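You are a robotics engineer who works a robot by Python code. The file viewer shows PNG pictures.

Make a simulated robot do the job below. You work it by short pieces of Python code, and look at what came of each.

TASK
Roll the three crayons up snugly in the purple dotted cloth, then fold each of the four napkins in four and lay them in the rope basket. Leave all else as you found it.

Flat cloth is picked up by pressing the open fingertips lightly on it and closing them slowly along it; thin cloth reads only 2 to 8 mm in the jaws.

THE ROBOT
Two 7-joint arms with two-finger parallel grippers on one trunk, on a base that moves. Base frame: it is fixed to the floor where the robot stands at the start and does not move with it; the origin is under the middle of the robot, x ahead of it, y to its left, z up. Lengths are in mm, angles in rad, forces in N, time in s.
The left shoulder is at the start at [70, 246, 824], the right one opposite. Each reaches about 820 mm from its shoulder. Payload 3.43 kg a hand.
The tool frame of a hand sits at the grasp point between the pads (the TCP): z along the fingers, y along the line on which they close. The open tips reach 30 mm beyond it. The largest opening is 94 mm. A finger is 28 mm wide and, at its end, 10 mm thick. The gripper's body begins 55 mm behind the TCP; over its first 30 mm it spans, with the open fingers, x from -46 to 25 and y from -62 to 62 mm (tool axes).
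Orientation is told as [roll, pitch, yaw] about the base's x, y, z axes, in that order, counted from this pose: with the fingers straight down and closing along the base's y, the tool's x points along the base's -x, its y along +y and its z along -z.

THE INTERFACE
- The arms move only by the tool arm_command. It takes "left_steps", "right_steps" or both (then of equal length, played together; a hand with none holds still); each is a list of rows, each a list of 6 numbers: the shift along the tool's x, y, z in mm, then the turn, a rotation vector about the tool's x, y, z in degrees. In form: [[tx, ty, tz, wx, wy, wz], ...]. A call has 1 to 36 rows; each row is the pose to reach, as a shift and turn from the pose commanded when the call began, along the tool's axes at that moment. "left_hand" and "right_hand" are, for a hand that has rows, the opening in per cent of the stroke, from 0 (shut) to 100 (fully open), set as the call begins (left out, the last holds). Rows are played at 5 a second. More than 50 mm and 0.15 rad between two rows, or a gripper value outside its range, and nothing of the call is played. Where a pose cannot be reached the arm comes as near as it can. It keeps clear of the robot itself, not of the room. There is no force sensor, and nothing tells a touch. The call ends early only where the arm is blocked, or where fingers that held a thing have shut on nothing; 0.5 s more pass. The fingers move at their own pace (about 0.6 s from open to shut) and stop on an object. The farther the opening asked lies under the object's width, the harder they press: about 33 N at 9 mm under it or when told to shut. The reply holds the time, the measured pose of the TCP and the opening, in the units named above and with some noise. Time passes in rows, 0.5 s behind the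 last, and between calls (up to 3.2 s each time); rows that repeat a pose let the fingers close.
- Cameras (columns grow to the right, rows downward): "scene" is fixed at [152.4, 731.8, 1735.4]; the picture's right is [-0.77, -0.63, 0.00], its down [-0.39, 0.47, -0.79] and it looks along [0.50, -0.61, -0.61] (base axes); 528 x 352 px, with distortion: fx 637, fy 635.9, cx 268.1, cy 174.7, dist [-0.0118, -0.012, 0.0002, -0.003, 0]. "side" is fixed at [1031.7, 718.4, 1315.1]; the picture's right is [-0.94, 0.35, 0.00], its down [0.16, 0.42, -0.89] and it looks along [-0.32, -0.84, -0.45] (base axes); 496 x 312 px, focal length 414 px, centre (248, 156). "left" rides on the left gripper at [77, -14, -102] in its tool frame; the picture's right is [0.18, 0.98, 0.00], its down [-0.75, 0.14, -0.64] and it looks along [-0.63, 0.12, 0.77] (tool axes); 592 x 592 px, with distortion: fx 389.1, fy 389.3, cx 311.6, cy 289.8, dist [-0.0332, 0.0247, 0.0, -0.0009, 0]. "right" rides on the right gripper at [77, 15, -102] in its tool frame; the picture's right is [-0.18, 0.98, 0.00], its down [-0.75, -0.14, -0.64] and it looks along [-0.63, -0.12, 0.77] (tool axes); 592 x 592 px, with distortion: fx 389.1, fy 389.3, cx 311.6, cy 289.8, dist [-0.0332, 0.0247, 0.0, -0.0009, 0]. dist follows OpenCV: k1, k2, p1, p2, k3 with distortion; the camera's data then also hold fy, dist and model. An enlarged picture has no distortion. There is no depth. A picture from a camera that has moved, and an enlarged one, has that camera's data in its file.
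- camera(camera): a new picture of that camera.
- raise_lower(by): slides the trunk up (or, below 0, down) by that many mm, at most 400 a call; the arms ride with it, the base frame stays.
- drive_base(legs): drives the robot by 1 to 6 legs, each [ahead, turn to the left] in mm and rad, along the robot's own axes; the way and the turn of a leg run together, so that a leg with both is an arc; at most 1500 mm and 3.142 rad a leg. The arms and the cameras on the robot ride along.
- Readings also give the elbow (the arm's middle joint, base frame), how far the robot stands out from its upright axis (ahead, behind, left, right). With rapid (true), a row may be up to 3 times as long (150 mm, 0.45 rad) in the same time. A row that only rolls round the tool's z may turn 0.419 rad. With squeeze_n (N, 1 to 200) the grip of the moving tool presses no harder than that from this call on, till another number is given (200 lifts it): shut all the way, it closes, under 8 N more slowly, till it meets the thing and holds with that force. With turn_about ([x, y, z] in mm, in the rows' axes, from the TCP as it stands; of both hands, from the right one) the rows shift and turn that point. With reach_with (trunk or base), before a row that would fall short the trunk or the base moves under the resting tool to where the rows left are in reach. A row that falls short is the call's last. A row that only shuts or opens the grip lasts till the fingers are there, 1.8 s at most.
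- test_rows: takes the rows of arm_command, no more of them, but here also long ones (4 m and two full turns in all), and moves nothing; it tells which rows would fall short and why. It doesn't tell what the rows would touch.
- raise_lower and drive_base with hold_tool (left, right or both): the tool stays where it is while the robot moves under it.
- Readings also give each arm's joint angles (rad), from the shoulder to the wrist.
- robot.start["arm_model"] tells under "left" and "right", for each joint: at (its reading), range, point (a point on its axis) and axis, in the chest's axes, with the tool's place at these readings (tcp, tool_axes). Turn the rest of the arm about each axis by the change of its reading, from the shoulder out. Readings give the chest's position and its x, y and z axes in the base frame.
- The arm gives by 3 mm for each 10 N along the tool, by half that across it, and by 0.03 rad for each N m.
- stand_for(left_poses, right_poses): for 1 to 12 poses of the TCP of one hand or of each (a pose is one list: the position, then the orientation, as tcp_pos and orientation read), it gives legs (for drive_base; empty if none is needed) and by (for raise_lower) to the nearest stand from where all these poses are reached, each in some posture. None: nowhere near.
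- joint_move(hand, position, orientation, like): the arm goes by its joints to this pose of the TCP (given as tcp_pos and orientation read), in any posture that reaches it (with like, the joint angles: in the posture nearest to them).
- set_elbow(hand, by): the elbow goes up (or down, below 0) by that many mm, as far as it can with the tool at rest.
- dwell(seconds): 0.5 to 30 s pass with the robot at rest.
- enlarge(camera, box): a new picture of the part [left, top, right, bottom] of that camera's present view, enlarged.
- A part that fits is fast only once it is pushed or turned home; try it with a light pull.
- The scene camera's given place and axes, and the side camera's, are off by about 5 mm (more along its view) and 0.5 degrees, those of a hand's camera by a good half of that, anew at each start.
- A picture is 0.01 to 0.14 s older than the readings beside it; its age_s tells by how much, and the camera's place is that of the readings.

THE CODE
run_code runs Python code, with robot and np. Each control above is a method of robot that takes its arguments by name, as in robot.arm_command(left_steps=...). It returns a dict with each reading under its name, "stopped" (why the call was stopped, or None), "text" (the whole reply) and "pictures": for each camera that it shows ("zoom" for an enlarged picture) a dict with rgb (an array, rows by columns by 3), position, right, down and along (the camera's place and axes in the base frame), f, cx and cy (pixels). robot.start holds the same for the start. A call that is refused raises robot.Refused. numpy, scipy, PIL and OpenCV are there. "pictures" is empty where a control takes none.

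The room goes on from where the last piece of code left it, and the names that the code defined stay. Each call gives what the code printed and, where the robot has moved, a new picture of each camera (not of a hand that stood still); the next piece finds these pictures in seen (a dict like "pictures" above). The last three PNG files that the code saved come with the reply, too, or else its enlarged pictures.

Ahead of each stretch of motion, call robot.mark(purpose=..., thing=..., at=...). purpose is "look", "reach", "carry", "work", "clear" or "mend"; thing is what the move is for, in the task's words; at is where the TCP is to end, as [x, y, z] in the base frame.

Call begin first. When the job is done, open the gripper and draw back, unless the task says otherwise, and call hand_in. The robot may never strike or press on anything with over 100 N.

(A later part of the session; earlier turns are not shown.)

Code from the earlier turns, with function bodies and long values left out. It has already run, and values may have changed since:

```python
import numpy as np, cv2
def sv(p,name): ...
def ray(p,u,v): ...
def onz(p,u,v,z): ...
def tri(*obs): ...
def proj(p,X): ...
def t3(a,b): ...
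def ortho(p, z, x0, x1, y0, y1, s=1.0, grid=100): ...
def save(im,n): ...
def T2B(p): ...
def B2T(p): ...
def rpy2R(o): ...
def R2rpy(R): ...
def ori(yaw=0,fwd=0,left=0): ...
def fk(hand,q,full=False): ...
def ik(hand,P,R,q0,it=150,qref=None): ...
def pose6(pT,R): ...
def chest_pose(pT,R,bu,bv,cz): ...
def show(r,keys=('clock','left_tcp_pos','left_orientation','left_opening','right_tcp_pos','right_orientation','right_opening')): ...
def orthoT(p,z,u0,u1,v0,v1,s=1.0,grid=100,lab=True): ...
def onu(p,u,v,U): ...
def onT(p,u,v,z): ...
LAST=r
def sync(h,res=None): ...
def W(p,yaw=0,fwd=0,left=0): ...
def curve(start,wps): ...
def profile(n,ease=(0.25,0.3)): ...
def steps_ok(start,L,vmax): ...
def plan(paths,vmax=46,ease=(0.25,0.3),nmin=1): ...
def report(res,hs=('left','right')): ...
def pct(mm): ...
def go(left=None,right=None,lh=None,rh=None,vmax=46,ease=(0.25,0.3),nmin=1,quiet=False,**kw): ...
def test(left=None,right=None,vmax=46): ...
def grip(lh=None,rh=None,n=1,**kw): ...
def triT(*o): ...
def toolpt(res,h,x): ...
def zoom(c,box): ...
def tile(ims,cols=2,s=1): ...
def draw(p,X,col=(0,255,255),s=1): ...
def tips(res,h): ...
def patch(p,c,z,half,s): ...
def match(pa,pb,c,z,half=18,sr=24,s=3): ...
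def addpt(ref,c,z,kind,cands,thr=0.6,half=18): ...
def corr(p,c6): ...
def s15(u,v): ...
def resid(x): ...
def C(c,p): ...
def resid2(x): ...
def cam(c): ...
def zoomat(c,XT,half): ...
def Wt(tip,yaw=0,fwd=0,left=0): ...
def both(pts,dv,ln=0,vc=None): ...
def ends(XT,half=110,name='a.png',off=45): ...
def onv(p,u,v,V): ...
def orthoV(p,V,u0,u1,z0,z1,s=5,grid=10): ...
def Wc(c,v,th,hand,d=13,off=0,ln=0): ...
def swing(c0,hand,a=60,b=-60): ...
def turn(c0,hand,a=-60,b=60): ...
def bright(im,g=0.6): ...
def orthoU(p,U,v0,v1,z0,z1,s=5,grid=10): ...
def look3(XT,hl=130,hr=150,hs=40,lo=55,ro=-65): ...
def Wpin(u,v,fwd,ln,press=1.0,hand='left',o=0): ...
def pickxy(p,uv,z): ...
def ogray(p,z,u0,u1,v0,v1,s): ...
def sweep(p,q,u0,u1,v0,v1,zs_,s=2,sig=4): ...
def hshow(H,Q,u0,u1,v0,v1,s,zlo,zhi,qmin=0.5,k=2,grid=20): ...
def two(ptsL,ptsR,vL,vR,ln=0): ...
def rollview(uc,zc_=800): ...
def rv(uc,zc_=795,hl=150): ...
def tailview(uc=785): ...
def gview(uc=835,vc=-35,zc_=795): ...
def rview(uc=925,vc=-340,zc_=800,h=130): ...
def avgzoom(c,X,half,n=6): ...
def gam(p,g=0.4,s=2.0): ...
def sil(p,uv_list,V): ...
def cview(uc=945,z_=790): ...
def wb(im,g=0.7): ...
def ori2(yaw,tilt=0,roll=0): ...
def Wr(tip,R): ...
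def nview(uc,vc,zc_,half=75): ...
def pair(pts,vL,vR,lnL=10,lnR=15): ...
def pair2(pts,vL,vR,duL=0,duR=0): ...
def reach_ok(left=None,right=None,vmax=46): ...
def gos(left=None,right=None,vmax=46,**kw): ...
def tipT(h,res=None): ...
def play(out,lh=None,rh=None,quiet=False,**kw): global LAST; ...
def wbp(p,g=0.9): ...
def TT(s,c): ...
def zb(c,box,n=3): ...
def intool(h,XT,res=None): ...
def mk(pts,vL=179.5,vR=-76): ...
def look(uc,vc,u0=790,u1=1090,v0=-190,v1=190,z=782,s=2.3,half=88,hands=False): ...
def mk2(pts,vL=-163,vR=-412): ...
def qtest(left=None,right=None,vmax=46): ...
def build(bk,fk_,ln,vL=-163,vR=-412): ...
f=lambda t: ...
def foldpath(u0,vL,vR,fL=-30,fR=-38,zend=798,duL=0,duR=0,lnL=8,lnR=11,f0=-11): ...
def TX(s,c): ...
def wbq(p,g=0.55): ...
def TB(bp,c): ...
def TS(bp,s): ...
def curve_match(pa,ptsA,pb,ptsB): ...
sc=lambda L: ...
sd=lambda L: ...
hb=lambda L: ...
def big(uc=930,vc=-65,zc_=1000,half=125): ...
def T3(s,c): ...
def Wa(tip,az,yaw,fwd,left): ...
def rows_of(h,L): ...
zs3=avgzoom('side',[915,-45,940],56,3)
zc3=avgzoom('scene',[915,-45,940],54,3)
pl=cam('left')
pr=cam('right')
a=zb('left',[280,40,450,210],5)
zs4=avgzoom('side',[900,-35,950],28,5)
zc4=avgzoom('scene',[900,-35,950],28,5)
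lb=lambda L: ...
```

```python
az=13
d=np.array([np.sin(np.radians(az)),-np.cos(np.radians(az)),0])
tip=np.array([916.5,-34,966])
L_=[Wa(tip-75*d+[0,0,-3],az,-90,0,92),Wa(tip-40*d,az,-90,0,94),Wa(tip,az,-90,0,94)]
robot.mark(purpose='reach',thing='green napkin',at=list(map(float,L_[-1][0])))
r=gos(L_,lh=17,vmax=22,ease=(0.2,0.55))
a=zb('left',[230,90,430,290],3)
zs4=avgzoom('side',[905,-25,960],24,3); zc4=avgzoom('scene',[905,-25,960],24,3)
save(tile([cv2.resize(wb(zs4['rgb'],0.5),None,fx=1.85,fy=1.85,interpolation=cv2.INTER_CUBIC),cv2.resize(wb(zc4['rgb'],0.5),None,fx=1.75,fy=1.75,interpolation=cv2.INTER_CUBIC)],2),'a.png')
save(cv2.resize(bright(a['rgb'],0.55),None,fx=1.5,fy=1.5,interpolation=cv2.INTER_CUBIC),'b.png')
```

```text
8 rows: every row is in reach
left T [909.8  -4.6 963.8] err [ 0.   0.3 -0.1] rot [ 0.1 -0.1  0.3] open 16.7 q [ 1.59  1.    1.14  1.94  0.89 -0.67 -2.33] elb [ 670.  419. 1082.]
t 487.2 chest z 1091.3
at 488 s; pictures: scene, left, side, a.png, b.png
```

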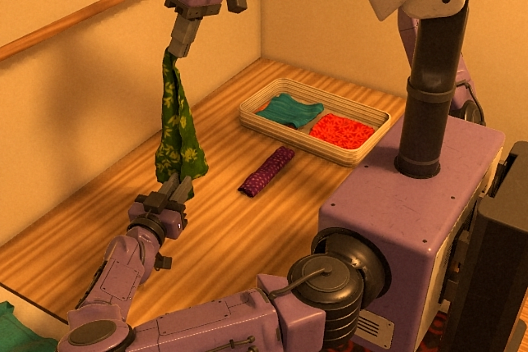

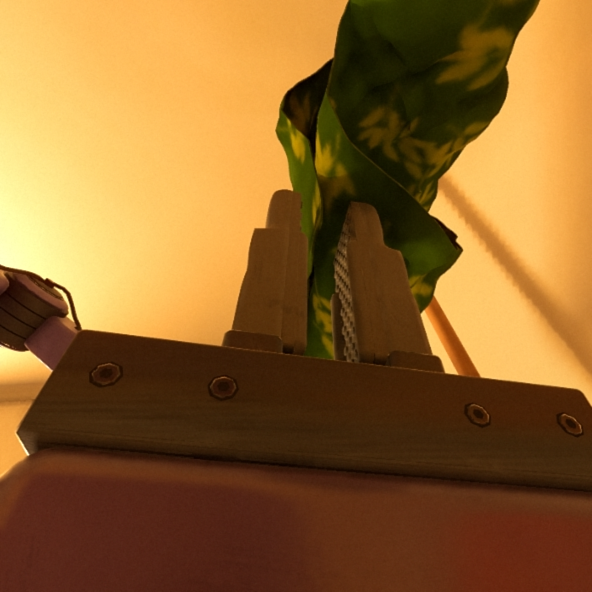

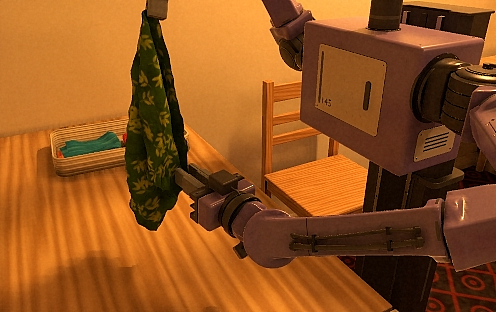

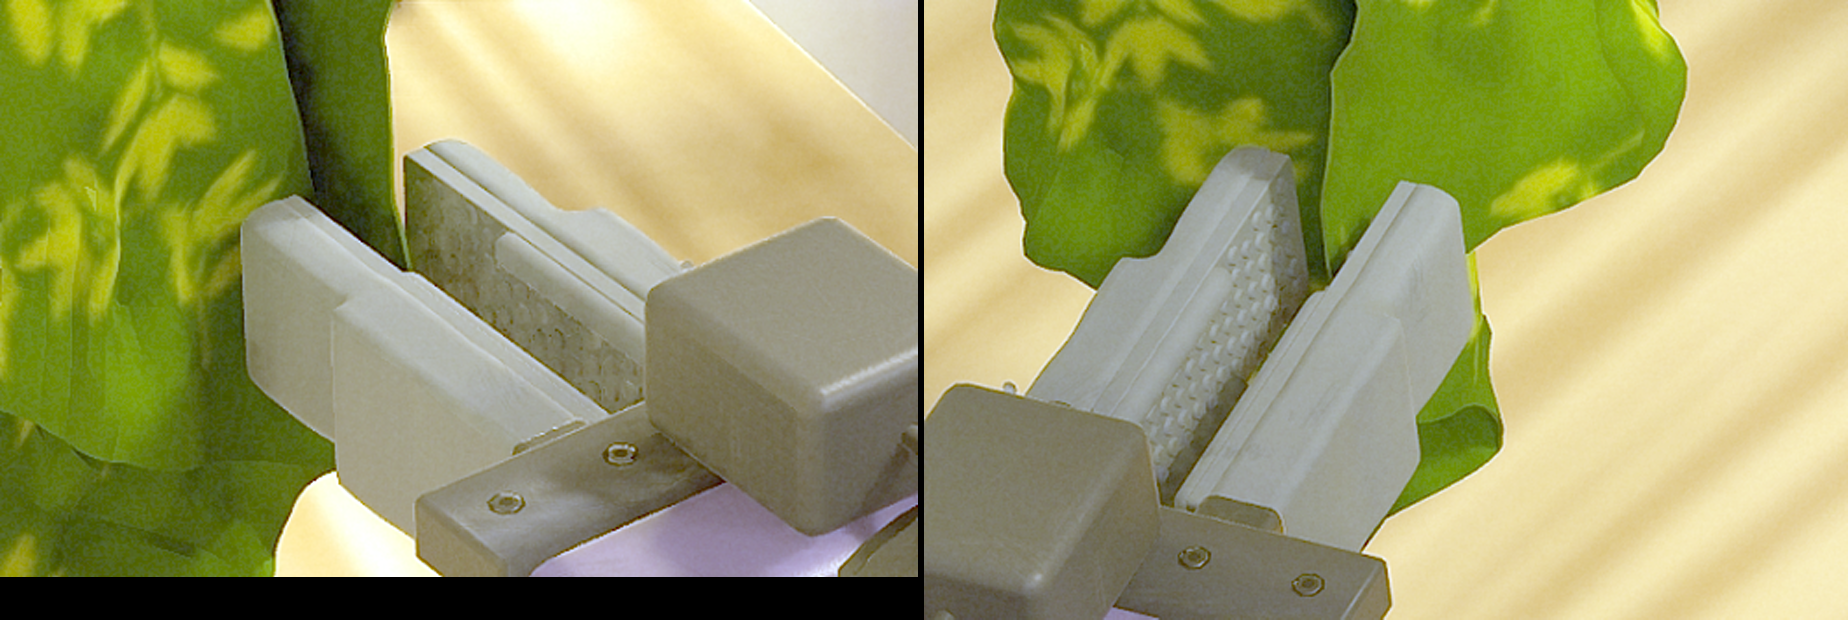

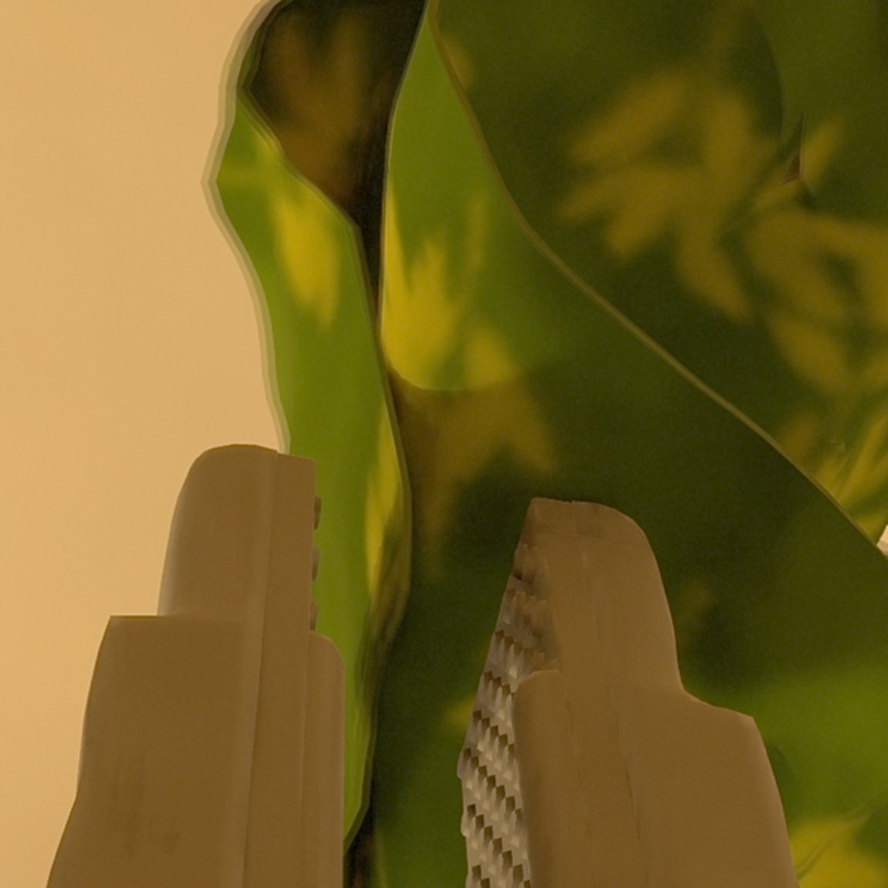

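```python
a=zb('left',[230,90,430,290],3)
zs4=avgzoom('side',[915,-30,962],14,4); zc4=avgzoom('scene',[915,-30,962],14,4)
save(tile([cv2.resize(wb(zs4['rgb'],0.5),None,fx=1.85,fy=1.85,interpolation=cv2.INTER_CUBIC),cv2.resize(wb(zc4['rgb'],0.5),None,fx=1.75,fy=1.75,interpolation=cv2.INTER_CUBIC)],2),'a.png')
save(cv2.resize(bright(a['rgb'],0.5),None,fx=1.5,fy=1.5,interpolation=cv2.INTER_CUBIC),'b.png')
```

```text
at 488 s; pictures: a.png, b.png
```

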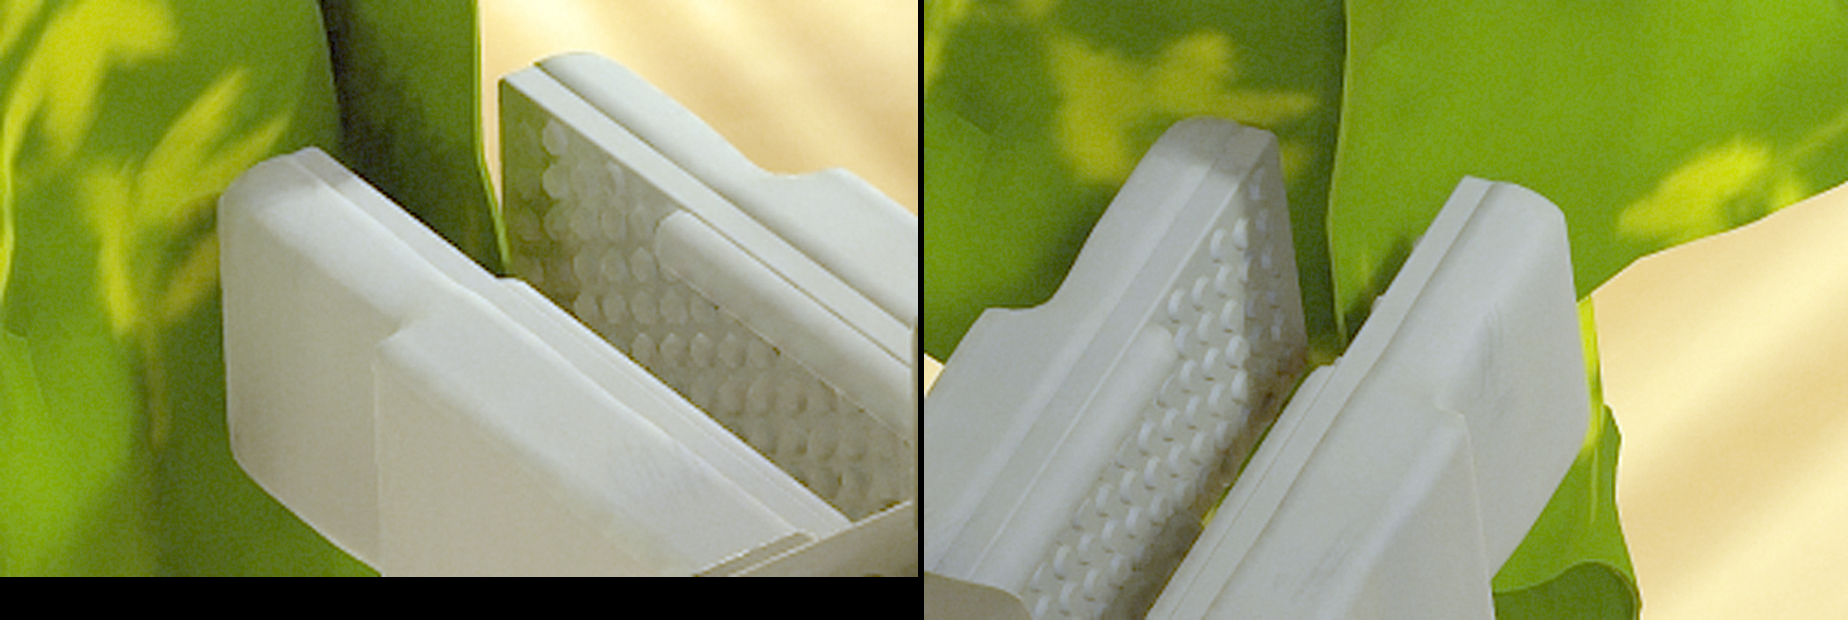

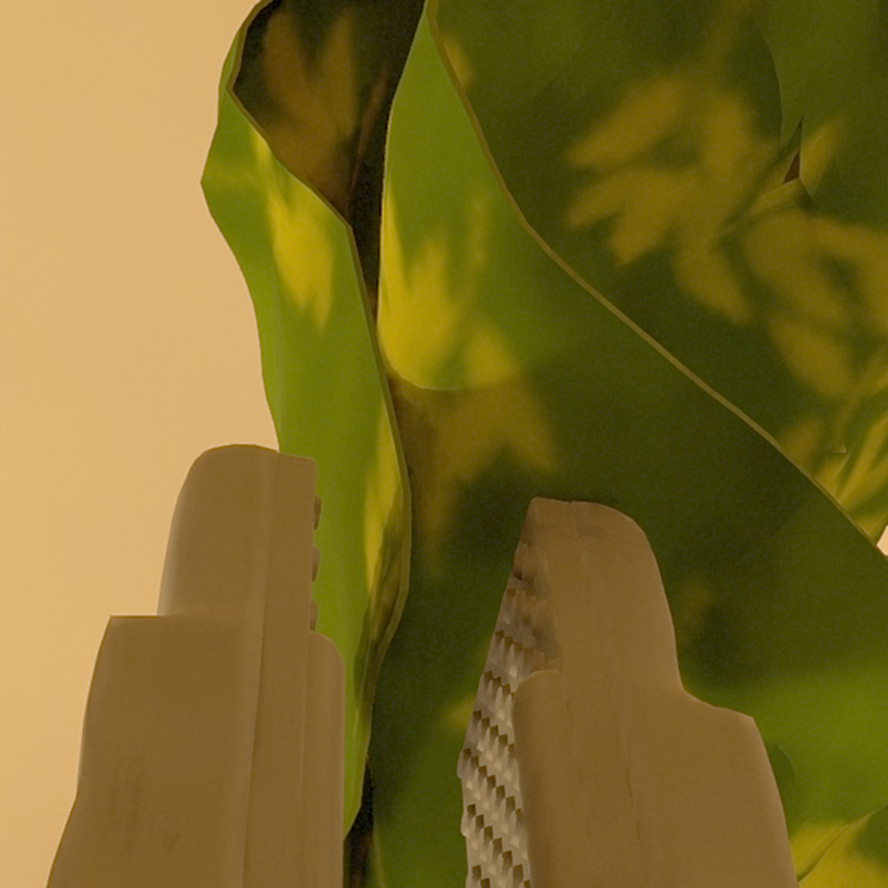

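```python
lb=lambda L:[(x/1.5,y/1.5) for x,y in L]
for s,c in [((508,265),(1345,345)),((478,155),(1330,230)),((478,50),(1344,100))]:
    X,e=triT((zs4,s[0]/1.85,s[1]/1.85),(zc4,(c[0]-924)/1.75,c[1]/1.75)); print(X,e,intool('left',X))
for z_ in (950,952,954,956): X=onT(a,405/1.5,600/1.5,z_); print(X,intool('left',X))
curve_match(a,lb([(405,600),(380,670),(365,780),(350,835)]),zc4,sc([(1348,390),(1345,345),(1330,230),(1344,100),(1348,0)]))
print(triT((zs4,505/1.85,78/1.85),(zc4,(1466-924)/1.75,177/1.75)), B2T(np.array(LAST['left_tcp_pos'])+rpy2R(LAST['left_orientation'])@[-14,-8.5,30]))
```

```text
[912.6 -21.8 966.2] [1.4, 1.4] [-1.2 -1.3 17.5]
[914.3 -23.1 976.9] [0.9, 0.9] [-11.8   0.1  19.9]
[913.8 -25.6 987.5] [1.1, 1.1] [-22.2  -0.9  22.9]
[909.2 -12.1 950. ] [14.2 -2.4  6.2]
[910.3 -15.  952. ] [12.5 -1.9  9.4]
[911.4 -17.8 954. ] [10.7 -1.5 12.5]
[912.5 -20.6 956. ] [ 8.9 -1.1 15.6]
[270. 400.] [[914.0, -23.0, 958.0], [916.0, -26.0, 960.0]] 0.3
[253. 447.] [[911.0, -19.0, 962.0], [913.0, -22.0, 964.0], [914.0, -25.0, 967.0]] 0.0
[243. 520.] [[910.0, -16.0, 970.0], [911.0, -19.0, 973.0], [913.0, -22.0, 976.0], [915.0, -25.0, 978.0], [916.0, -28.0, 981.0], [917.0, -31.0, 984.0], [919.0, -33.0, 987.0], [920.0, -36.0, 990.0]] 0.0
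[233. 557.] [[909.0, -15.0, 975.0], [911.0, -18.0, 978.0], [912.0, -21.0, 981.0], [914.0, -24.0, 984.0], [915.0, -27.0, 987.0], [916.0, -30.0, 990.0], [918.0, -32.0, 993.0]] 0.0
(array([907.8, -34.2, 977.9]), [0.5, 0.5]) [908.19400928 -34.75541168 979.78350981]
at 488 s; pictures: none, as the robot has not moved
```

```python
r=grip(lh=0,squeeze_n=20)
a=zb('left',[230,90,430,290],2); save(cv2.resize(bright(a['rgb'],0.55),None,fx=1.2,fy=1.2,interpolation=cv2.INTER_CUBIC),'b.png')
Bp=[(928,-95,1215),(925,-125,1195),(922,-140,1150),(920,-125,1080),(920,-75,1012),(920,-45,992)]
Xp=[(916,20,1000),(916,85,1075),(918,100,1160),(920,80,1210),(920,50,1226),(920,40,1228)]
def swap(yw,lEnd,fL):
    L=[Wa(x,a_,-90,f_,l_) for x,a_,f_,l_ in zip(Xp,(10,5,0,0,0,0),(0,fL*0.4,fL*0.8,fL,fL,fL),(68,38,14,lEnd+5,lEnd,lEnd))]
    R=[Wt(x,y_,f_,l_) for x,y_,f_,l_ in zip(Bp,(yw*0.3,yw*0.7,yw,yw,yw,yw),(-15,-12,-10,-6,-3,0),(-20,-30,-45,-62,-76,-80))]
    return L,R
for args in [(-40,0,-15),(-60,0,-15),(-40,8,-15),(-40,0,-25)]:
    print(args,f(qtest(*swap(*args),40)))
```

```text
left T [910.1  -4.  963.6] err [ 0.3  0.8 -0.3] rot [ 0.1 -0.1  0.4] open 1.9 q [ 1.59  1.    1.14  1.94  0.89 -0.67 -2.33] elb [ 670.  419. 1082.]
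t 488.5 chest z 1091.3
(-40, 0, -15) OK
(-60, 0, -15) OK
(-40, 8, -15) OK
(-40, 0, -25) OK
at 489 s; pictures: scene, left, side, b.png
```

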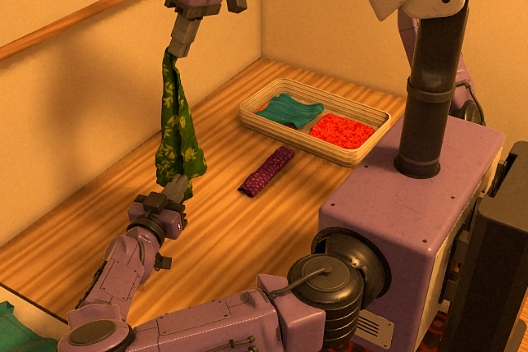

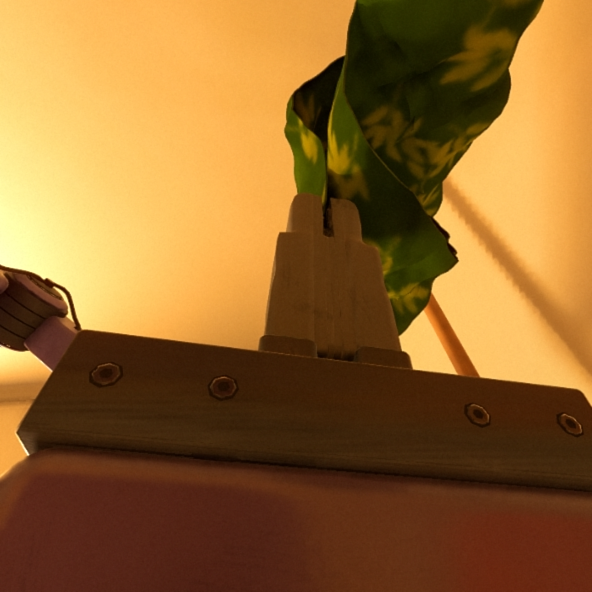

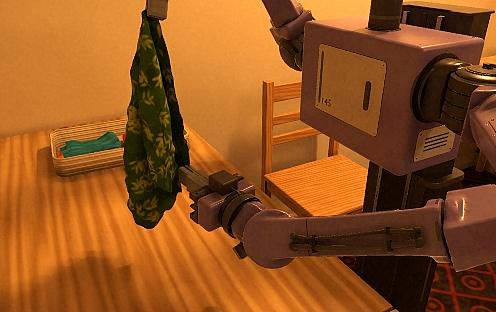

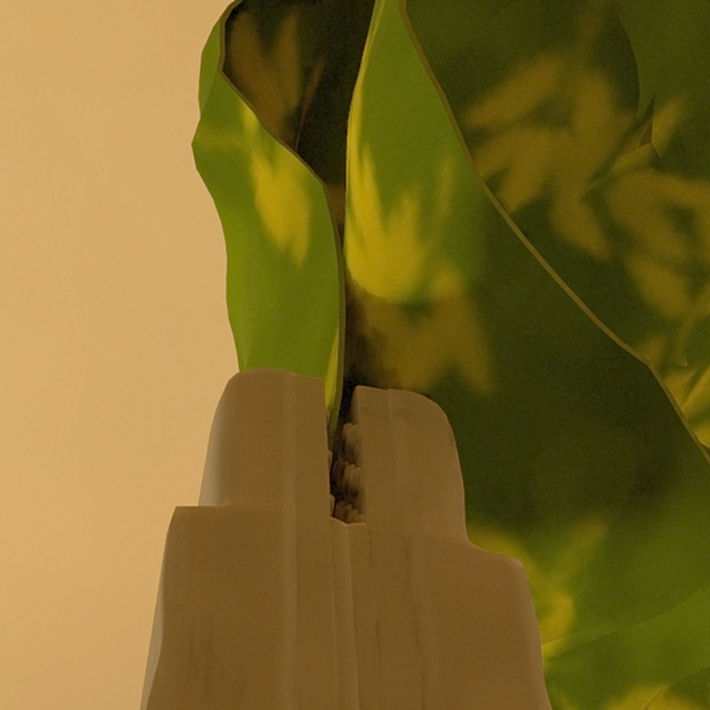

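```python
L,R=swap(-50,0,-15)
robot.mark(purpose='work',thing='green napkin',at=list(map(float,L[2][0])))
r=gos(L[:3],R[:3],vmax=34,ease=(0.25,0.3))
zs,zc,pl,pr=big(920,-20,1010,125)
b=zb('right',[200,60,440,300],2); zt=avgzoom('scene',[922,-130,1140],26,3)
save(tile([cv2.resize(bright(b['rgb'],0.55),None,fx=1.3,fy=1.3,interpolation=cv2.INTER_CUBIC),cv2.resize(wb(zt['rgb'],0.5),None,fx=1.75,fy=1.75,interpolation=cv2.INTER_CUBIC)],2),'b.png')
```

```text
17 rows: every row is in reach
left T [ 911.5  107.1 1188.5] err [-0.4 -0.2  0. ] rot [-0.  -0.1  0.5] open 1.9 q [ 2.96  0.38  0.46  1.62  0.14 -1.46 -0.74] elb [ 565.  286. 1356.]
right T [ 918.9 -162.6 1170.6] err [ 0.6 -1.3 -0.3] rot [ 0.1 -0.  -0.3] open 1.9 q [ 2.66  0.73  0.76  1.7   0.11 -1.19  1.58] elb [ 612. -479. 1286.]
t 492.6 chest z 1091.7
at 494 s; pictures: scene, right, left, side, a.png, b.png
```

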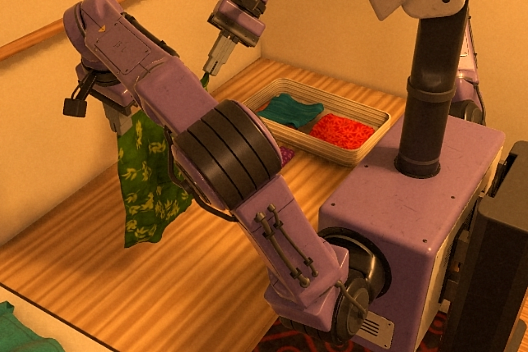

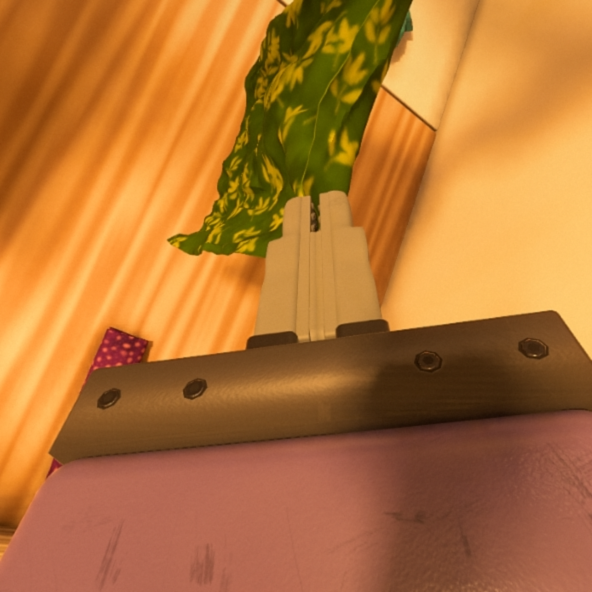

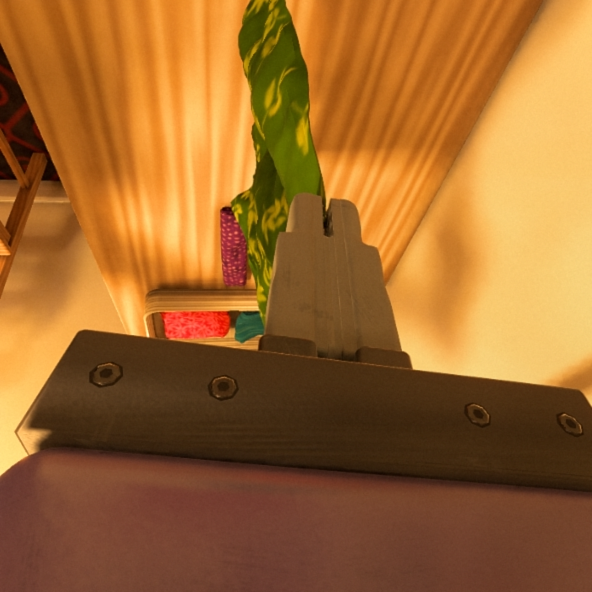

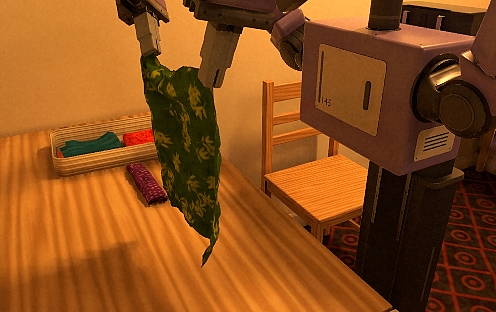

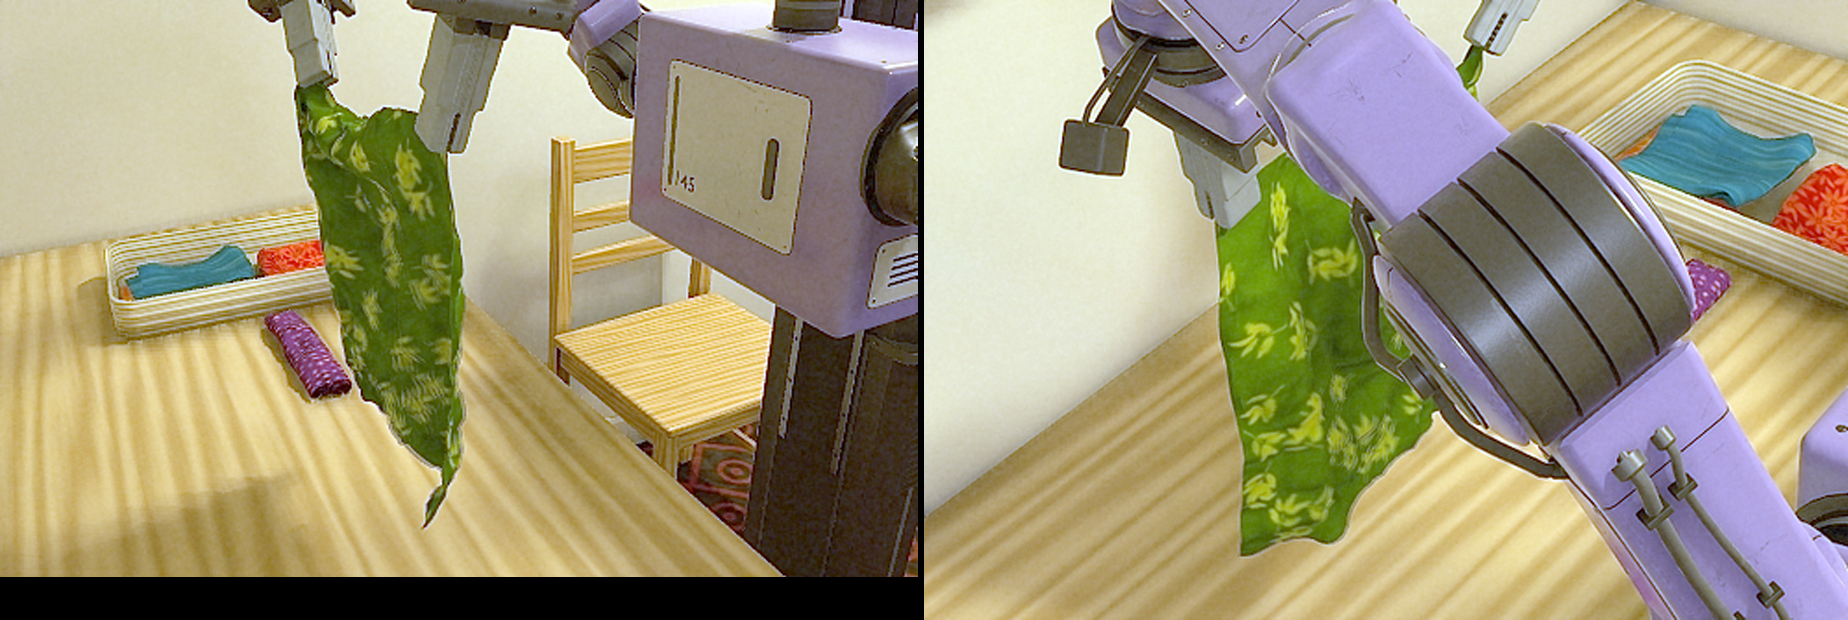

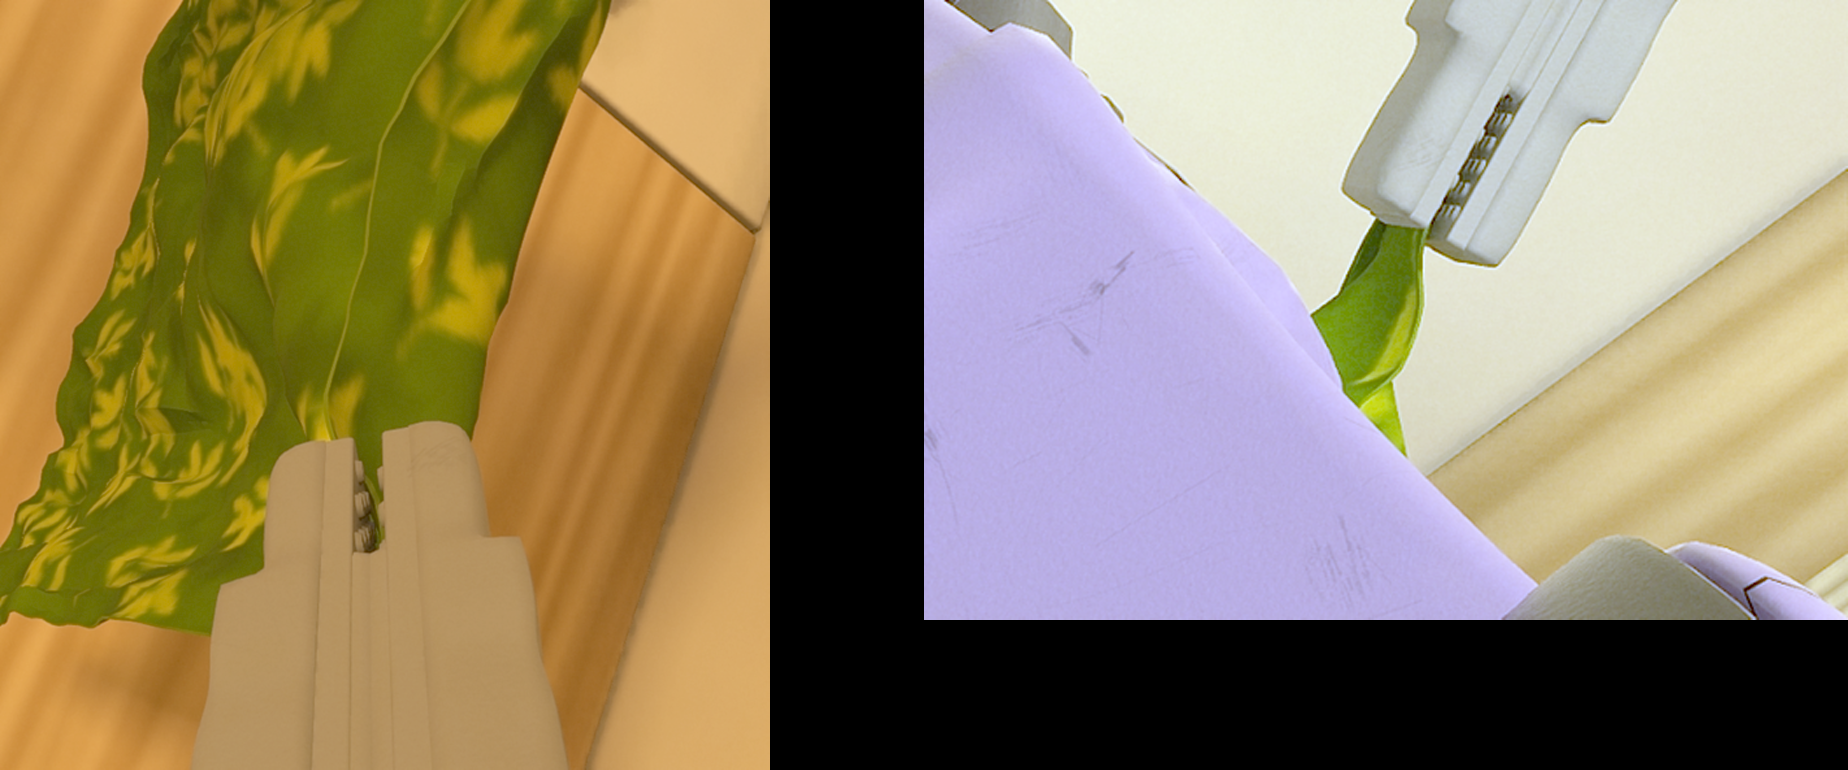

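```python
def pg(pts,vL,vR,lnL=6,lnR=35,yR=-55,dz=7):
    return dict(left=[Wt([u,vL,z],-90,f_,lnL) for u,z,f_ in pts],right=[Wt([u,vR,z+dz],yR,f_,-lnR) for u,z,f_ in pts])
H=dict(left=[Wt([895,120,1135],-90,-15,10),Wt([872,133,1112],-90,-17,7)],right=[Wt([897,-139,1135],-53,-13,-41),Wt([872,-138,1119],-55,-17,-37)])
P=pg([(855,1088,-15),(838,1068,-11),(882,1034,-7),(962,979,-5),(1034,919,-9),(1066,880,-13),(975,893,-24),(915,858,-30),(880,821,-32),(860,798,-32)],133,-138)
print(f(qtest(H['left']+P['left'],H['right']+P['right'])))
robot.mark(purpose='work',thing='green napkin',at=list(map(float,H['right'][-1][0])))
r=gos(**H,vmax=20,squeeze_n=30)
zs=avgzoom('side',[872,0,980],150,2); zc=avgzoom('scene',[872,0,980],125,2)
save(tile([cv2.resize(wb(zs['rgb'],0.6),None,fx=1.85,fy=1.85,interpolation=cv2.INTER_CUBIC),cv2.resize(wb(zc['rgb'],0.6),None,fx=1.75,fy=1.75,interpolation=cv2.INTER_CUBIC)],2),'a.png')
save(tile([orthoU(zs,876,-190,190,790,1160,2.2,25),orthoU(zc,876,-190,190,790,1160,2.2,25)],2),'b.png')
```

```text
OK
5 rows: every row is in reach
left T [ 862.5  133.6 1141.4] err [-0.8 -3.   0.9] rot [-0.8 -0.3  0. ] open 1.9 q [ 2.96  0.77  0.68  1.98 -0.39 -1.47 -0.37] elb [ 553.  379. 1305.]
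right T [ 865.  -155.3 1141.1] err [-0.   0.8 -0.8] rot [0.5 0.1 0.4] open 1.9 q [ 2.8   0.83  0.76  2.01 -0.23 -1.02  1.83] elb [ 578. -502. 1282.]
t 495.3 chest z 1092.0
at 496 s; pictures: scene, right, left, side, a.png, b.png
```

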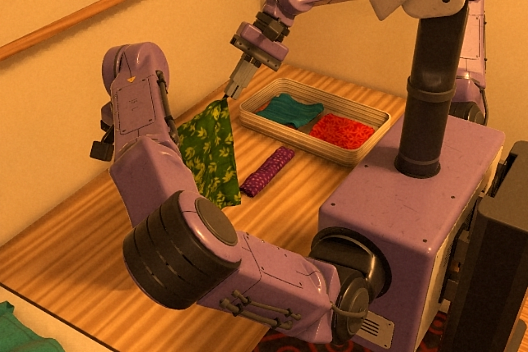

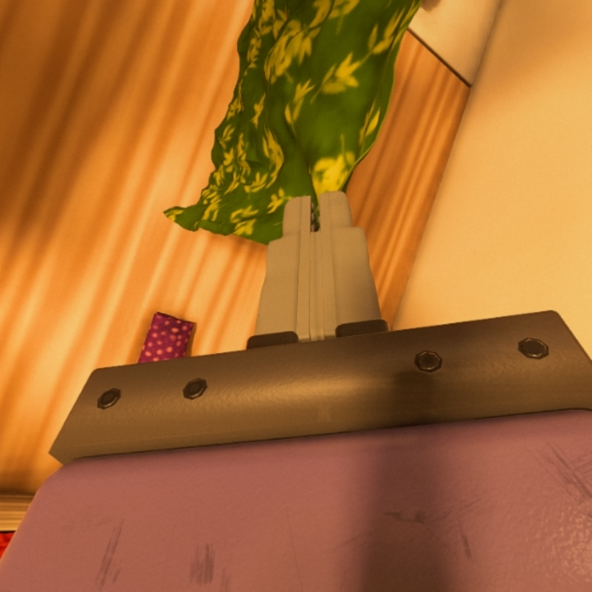

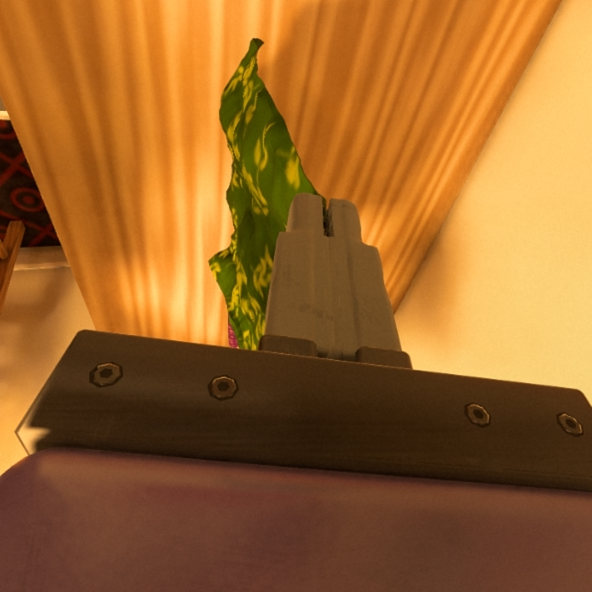

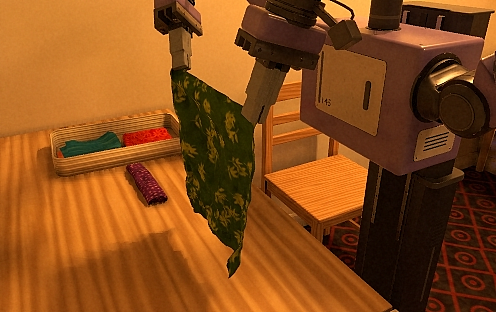

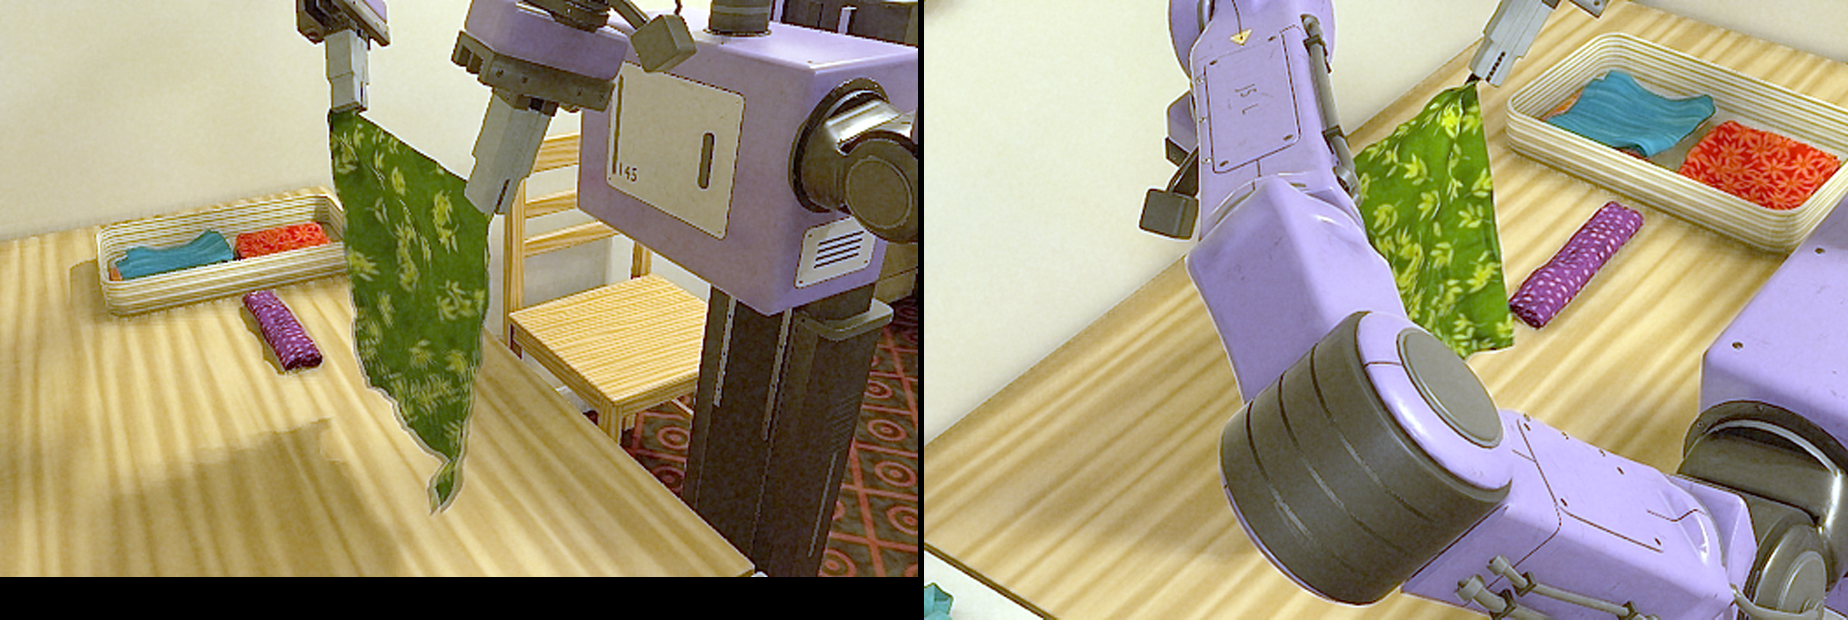

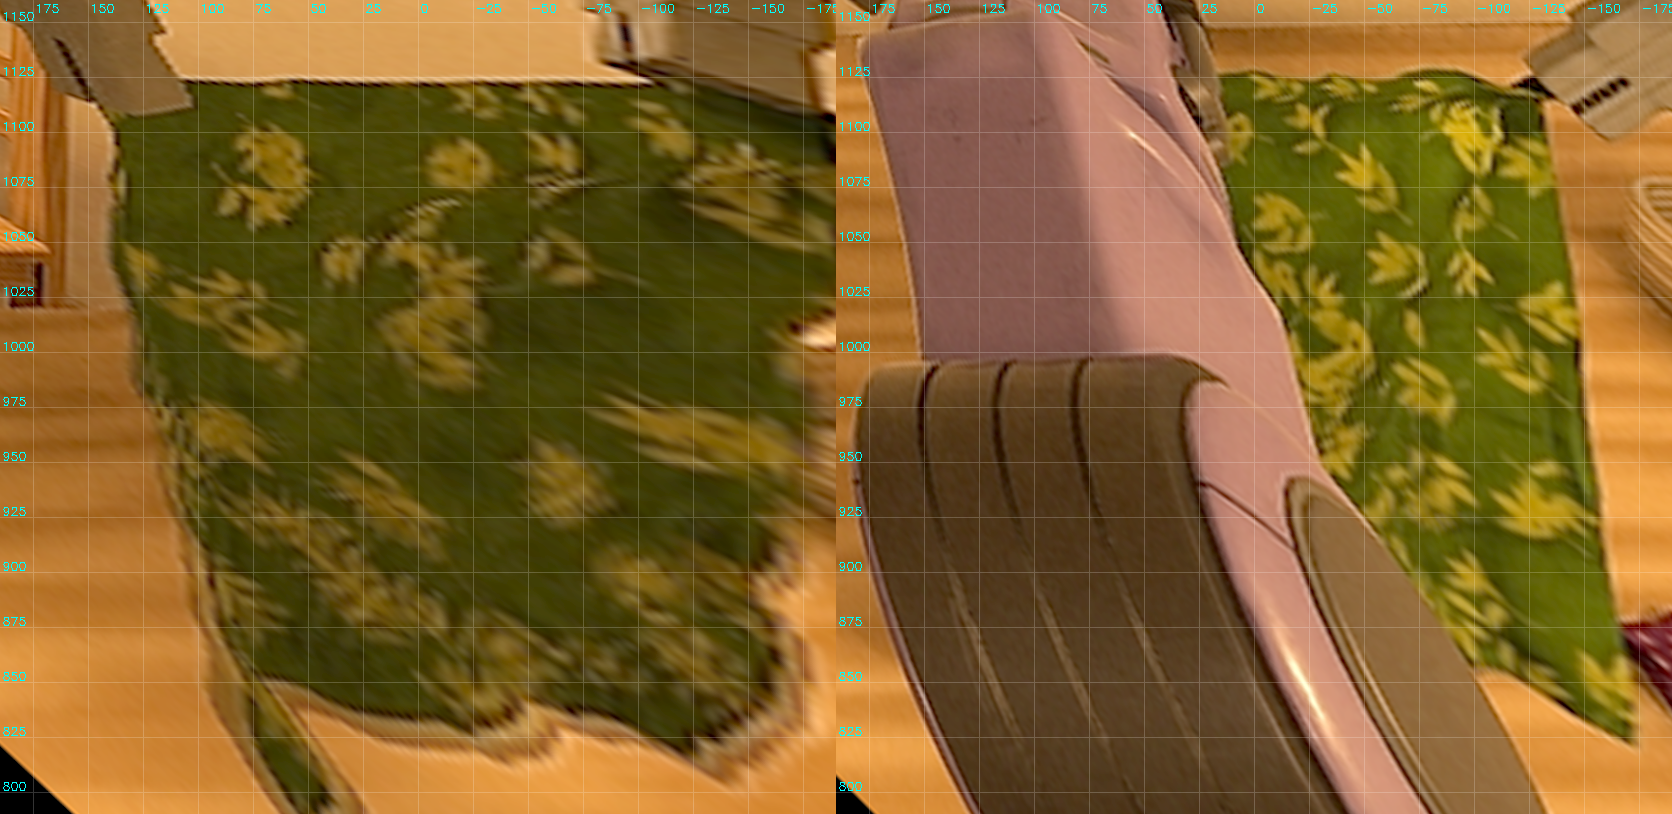

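```python
zs=avgzoom('side',[880,0,870],62,3); zc=avgzoom('scene',[872,-100,860],50,3); pl=cam('left'); pr=cam('right')
save(tile([cv2.resize(wb(zs['rgb'],0.5),None,fx=1.85,fy=1.85,interpolation=cv2.INTER_CUBIC),cv2.resize(wb(zc['rgb'],0.5),None,fx=1.75,fy=1.75,interpolation=cv2.INTER_CUBIC)],2),'a.png')
a=zb('left',[130,20,400,290],2); b=zb('right',[130,30,400,300],2)
save(tile([cv2.resize(bright(p['rgb'],0.55),None,fx=1.5,fy=1.5,interpolation=cv2.INTER_CUBIC) for p in (a,b)],2),'b.png')
```

```text
at 497 s; pictures: a.png, b.png
```

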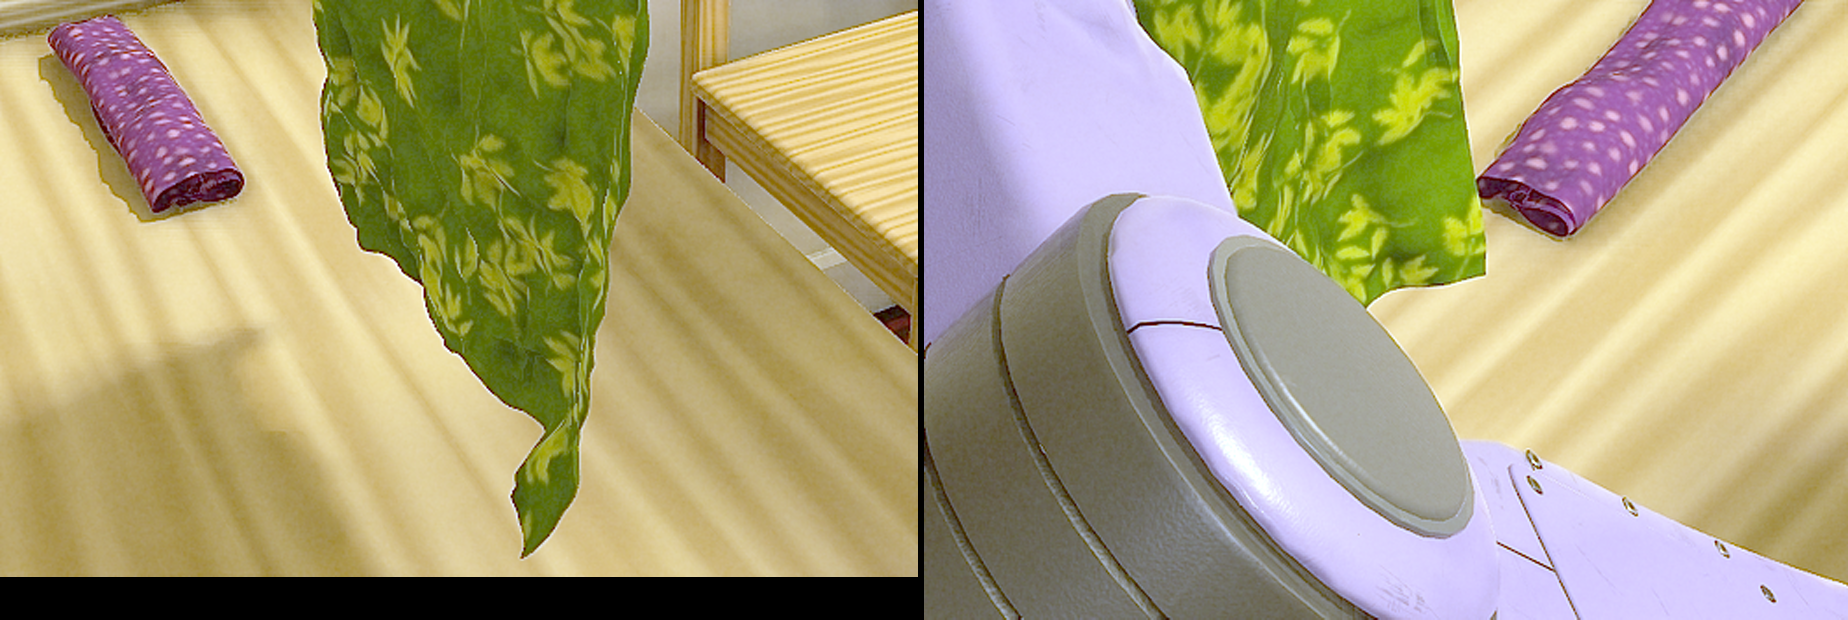

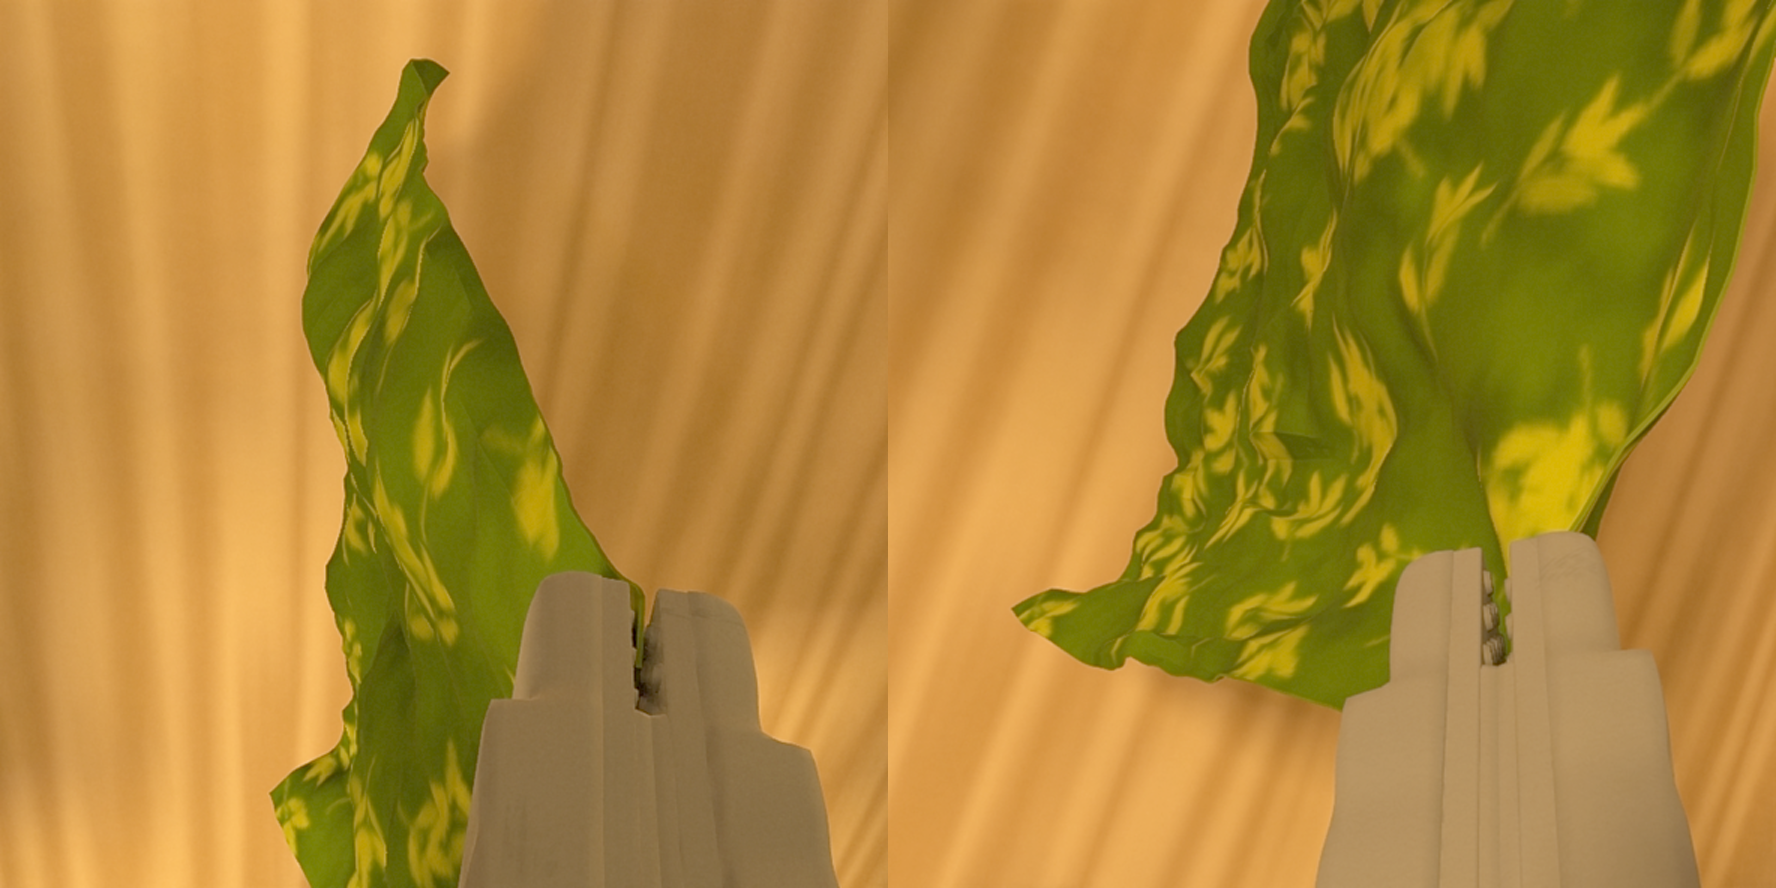

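```python
print('BL',triT((zs,523/1.85,558/1.85),(a,449/1.5,72/1.5)),triT((zs,512/1.85,495/1.85),(a,428/1.5,110/1.5)))
print('BR',triT((zc,(1486-924)/1.75,274/1.75),(b,(1012-888)/1.5,608/1.5)),triT((a,271/1.5,793/1.5),(b,(1012-888)/1.5,608/1.5)))
for s in [(545,430),(450,350),(425,290),(360,250)]: print(s,onu(zs,s[0]/1.85,s[1]/1.85,875),onT(zs,s[0]/1.85,s[1]/1.85,840))
print(tipT('left'),tipT('right'))
```

```text
BL (array([907.4, 113.4, 836.6]), [0.4, 0.4]) (array([902.5, 105.2, 853.7]), [5.1, 5.1])
BR (array([ 857.5, -138.5,  855.5]), [0.4, 0.4]) (array([ 858.5, -138.3,  854.4]), [0.4, 0.4])
(545, 430) [875.  65. 845.] [872.3  59.2 840. ]
(450, 350) [875. -24. 823.] [883.8  -2.8 840. ]
(425, 290) [875. -49. 837.] [876.3 -45.3 840. ]
(360, 250) [ 875. -127.  811.] [889.3 -85.8 840. ]
[ 871.3  129.6 1113. ] [ 871.8 -137.  1118.3]
at 497 s; pictures: none, as the robot has not moved
```

```python
P=pg([(838,1085,-14),(812,1058,-9),(840,1050,-7),(888,1047,-6),(938,1013,-5),(992,962,-6),(1040,912,-10),(1066,880,-13)],131,-134,dz=-6)
robot.mark(purpose='work',thing='green napkin',at=list(map(float,P['right'][-1][0])))
r=gos(**P,vmax=26,ease=(0.2,0.25))
zs,zc,pl,pr=look(940,0,hands=True)
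```

```text
24 rows: every row is in reach
left T [1058.8  133.5  909.7] err [-0.5 -0.6  0.6] rot [-0.3 -0.2  0.2] open 1.9 q [ 2.    0.52  0.9   1.34 -0.81 -1.18 -0.63] elb [ 735.  316. 1184.]
right T [1060.4 -149.9  897.4] err [-0.1  1.3 -0.5] rot [0.5 0.4 0.1] open 1.9 q [ 1.87  0.49  0.94  1.25 -0.32 -0.9   1.38] elb [ 749. -416. 1154.]
t 501.8 chest z 1091.8
at 502 s; pictures: scene, right, left, side, b.png, a.png
```

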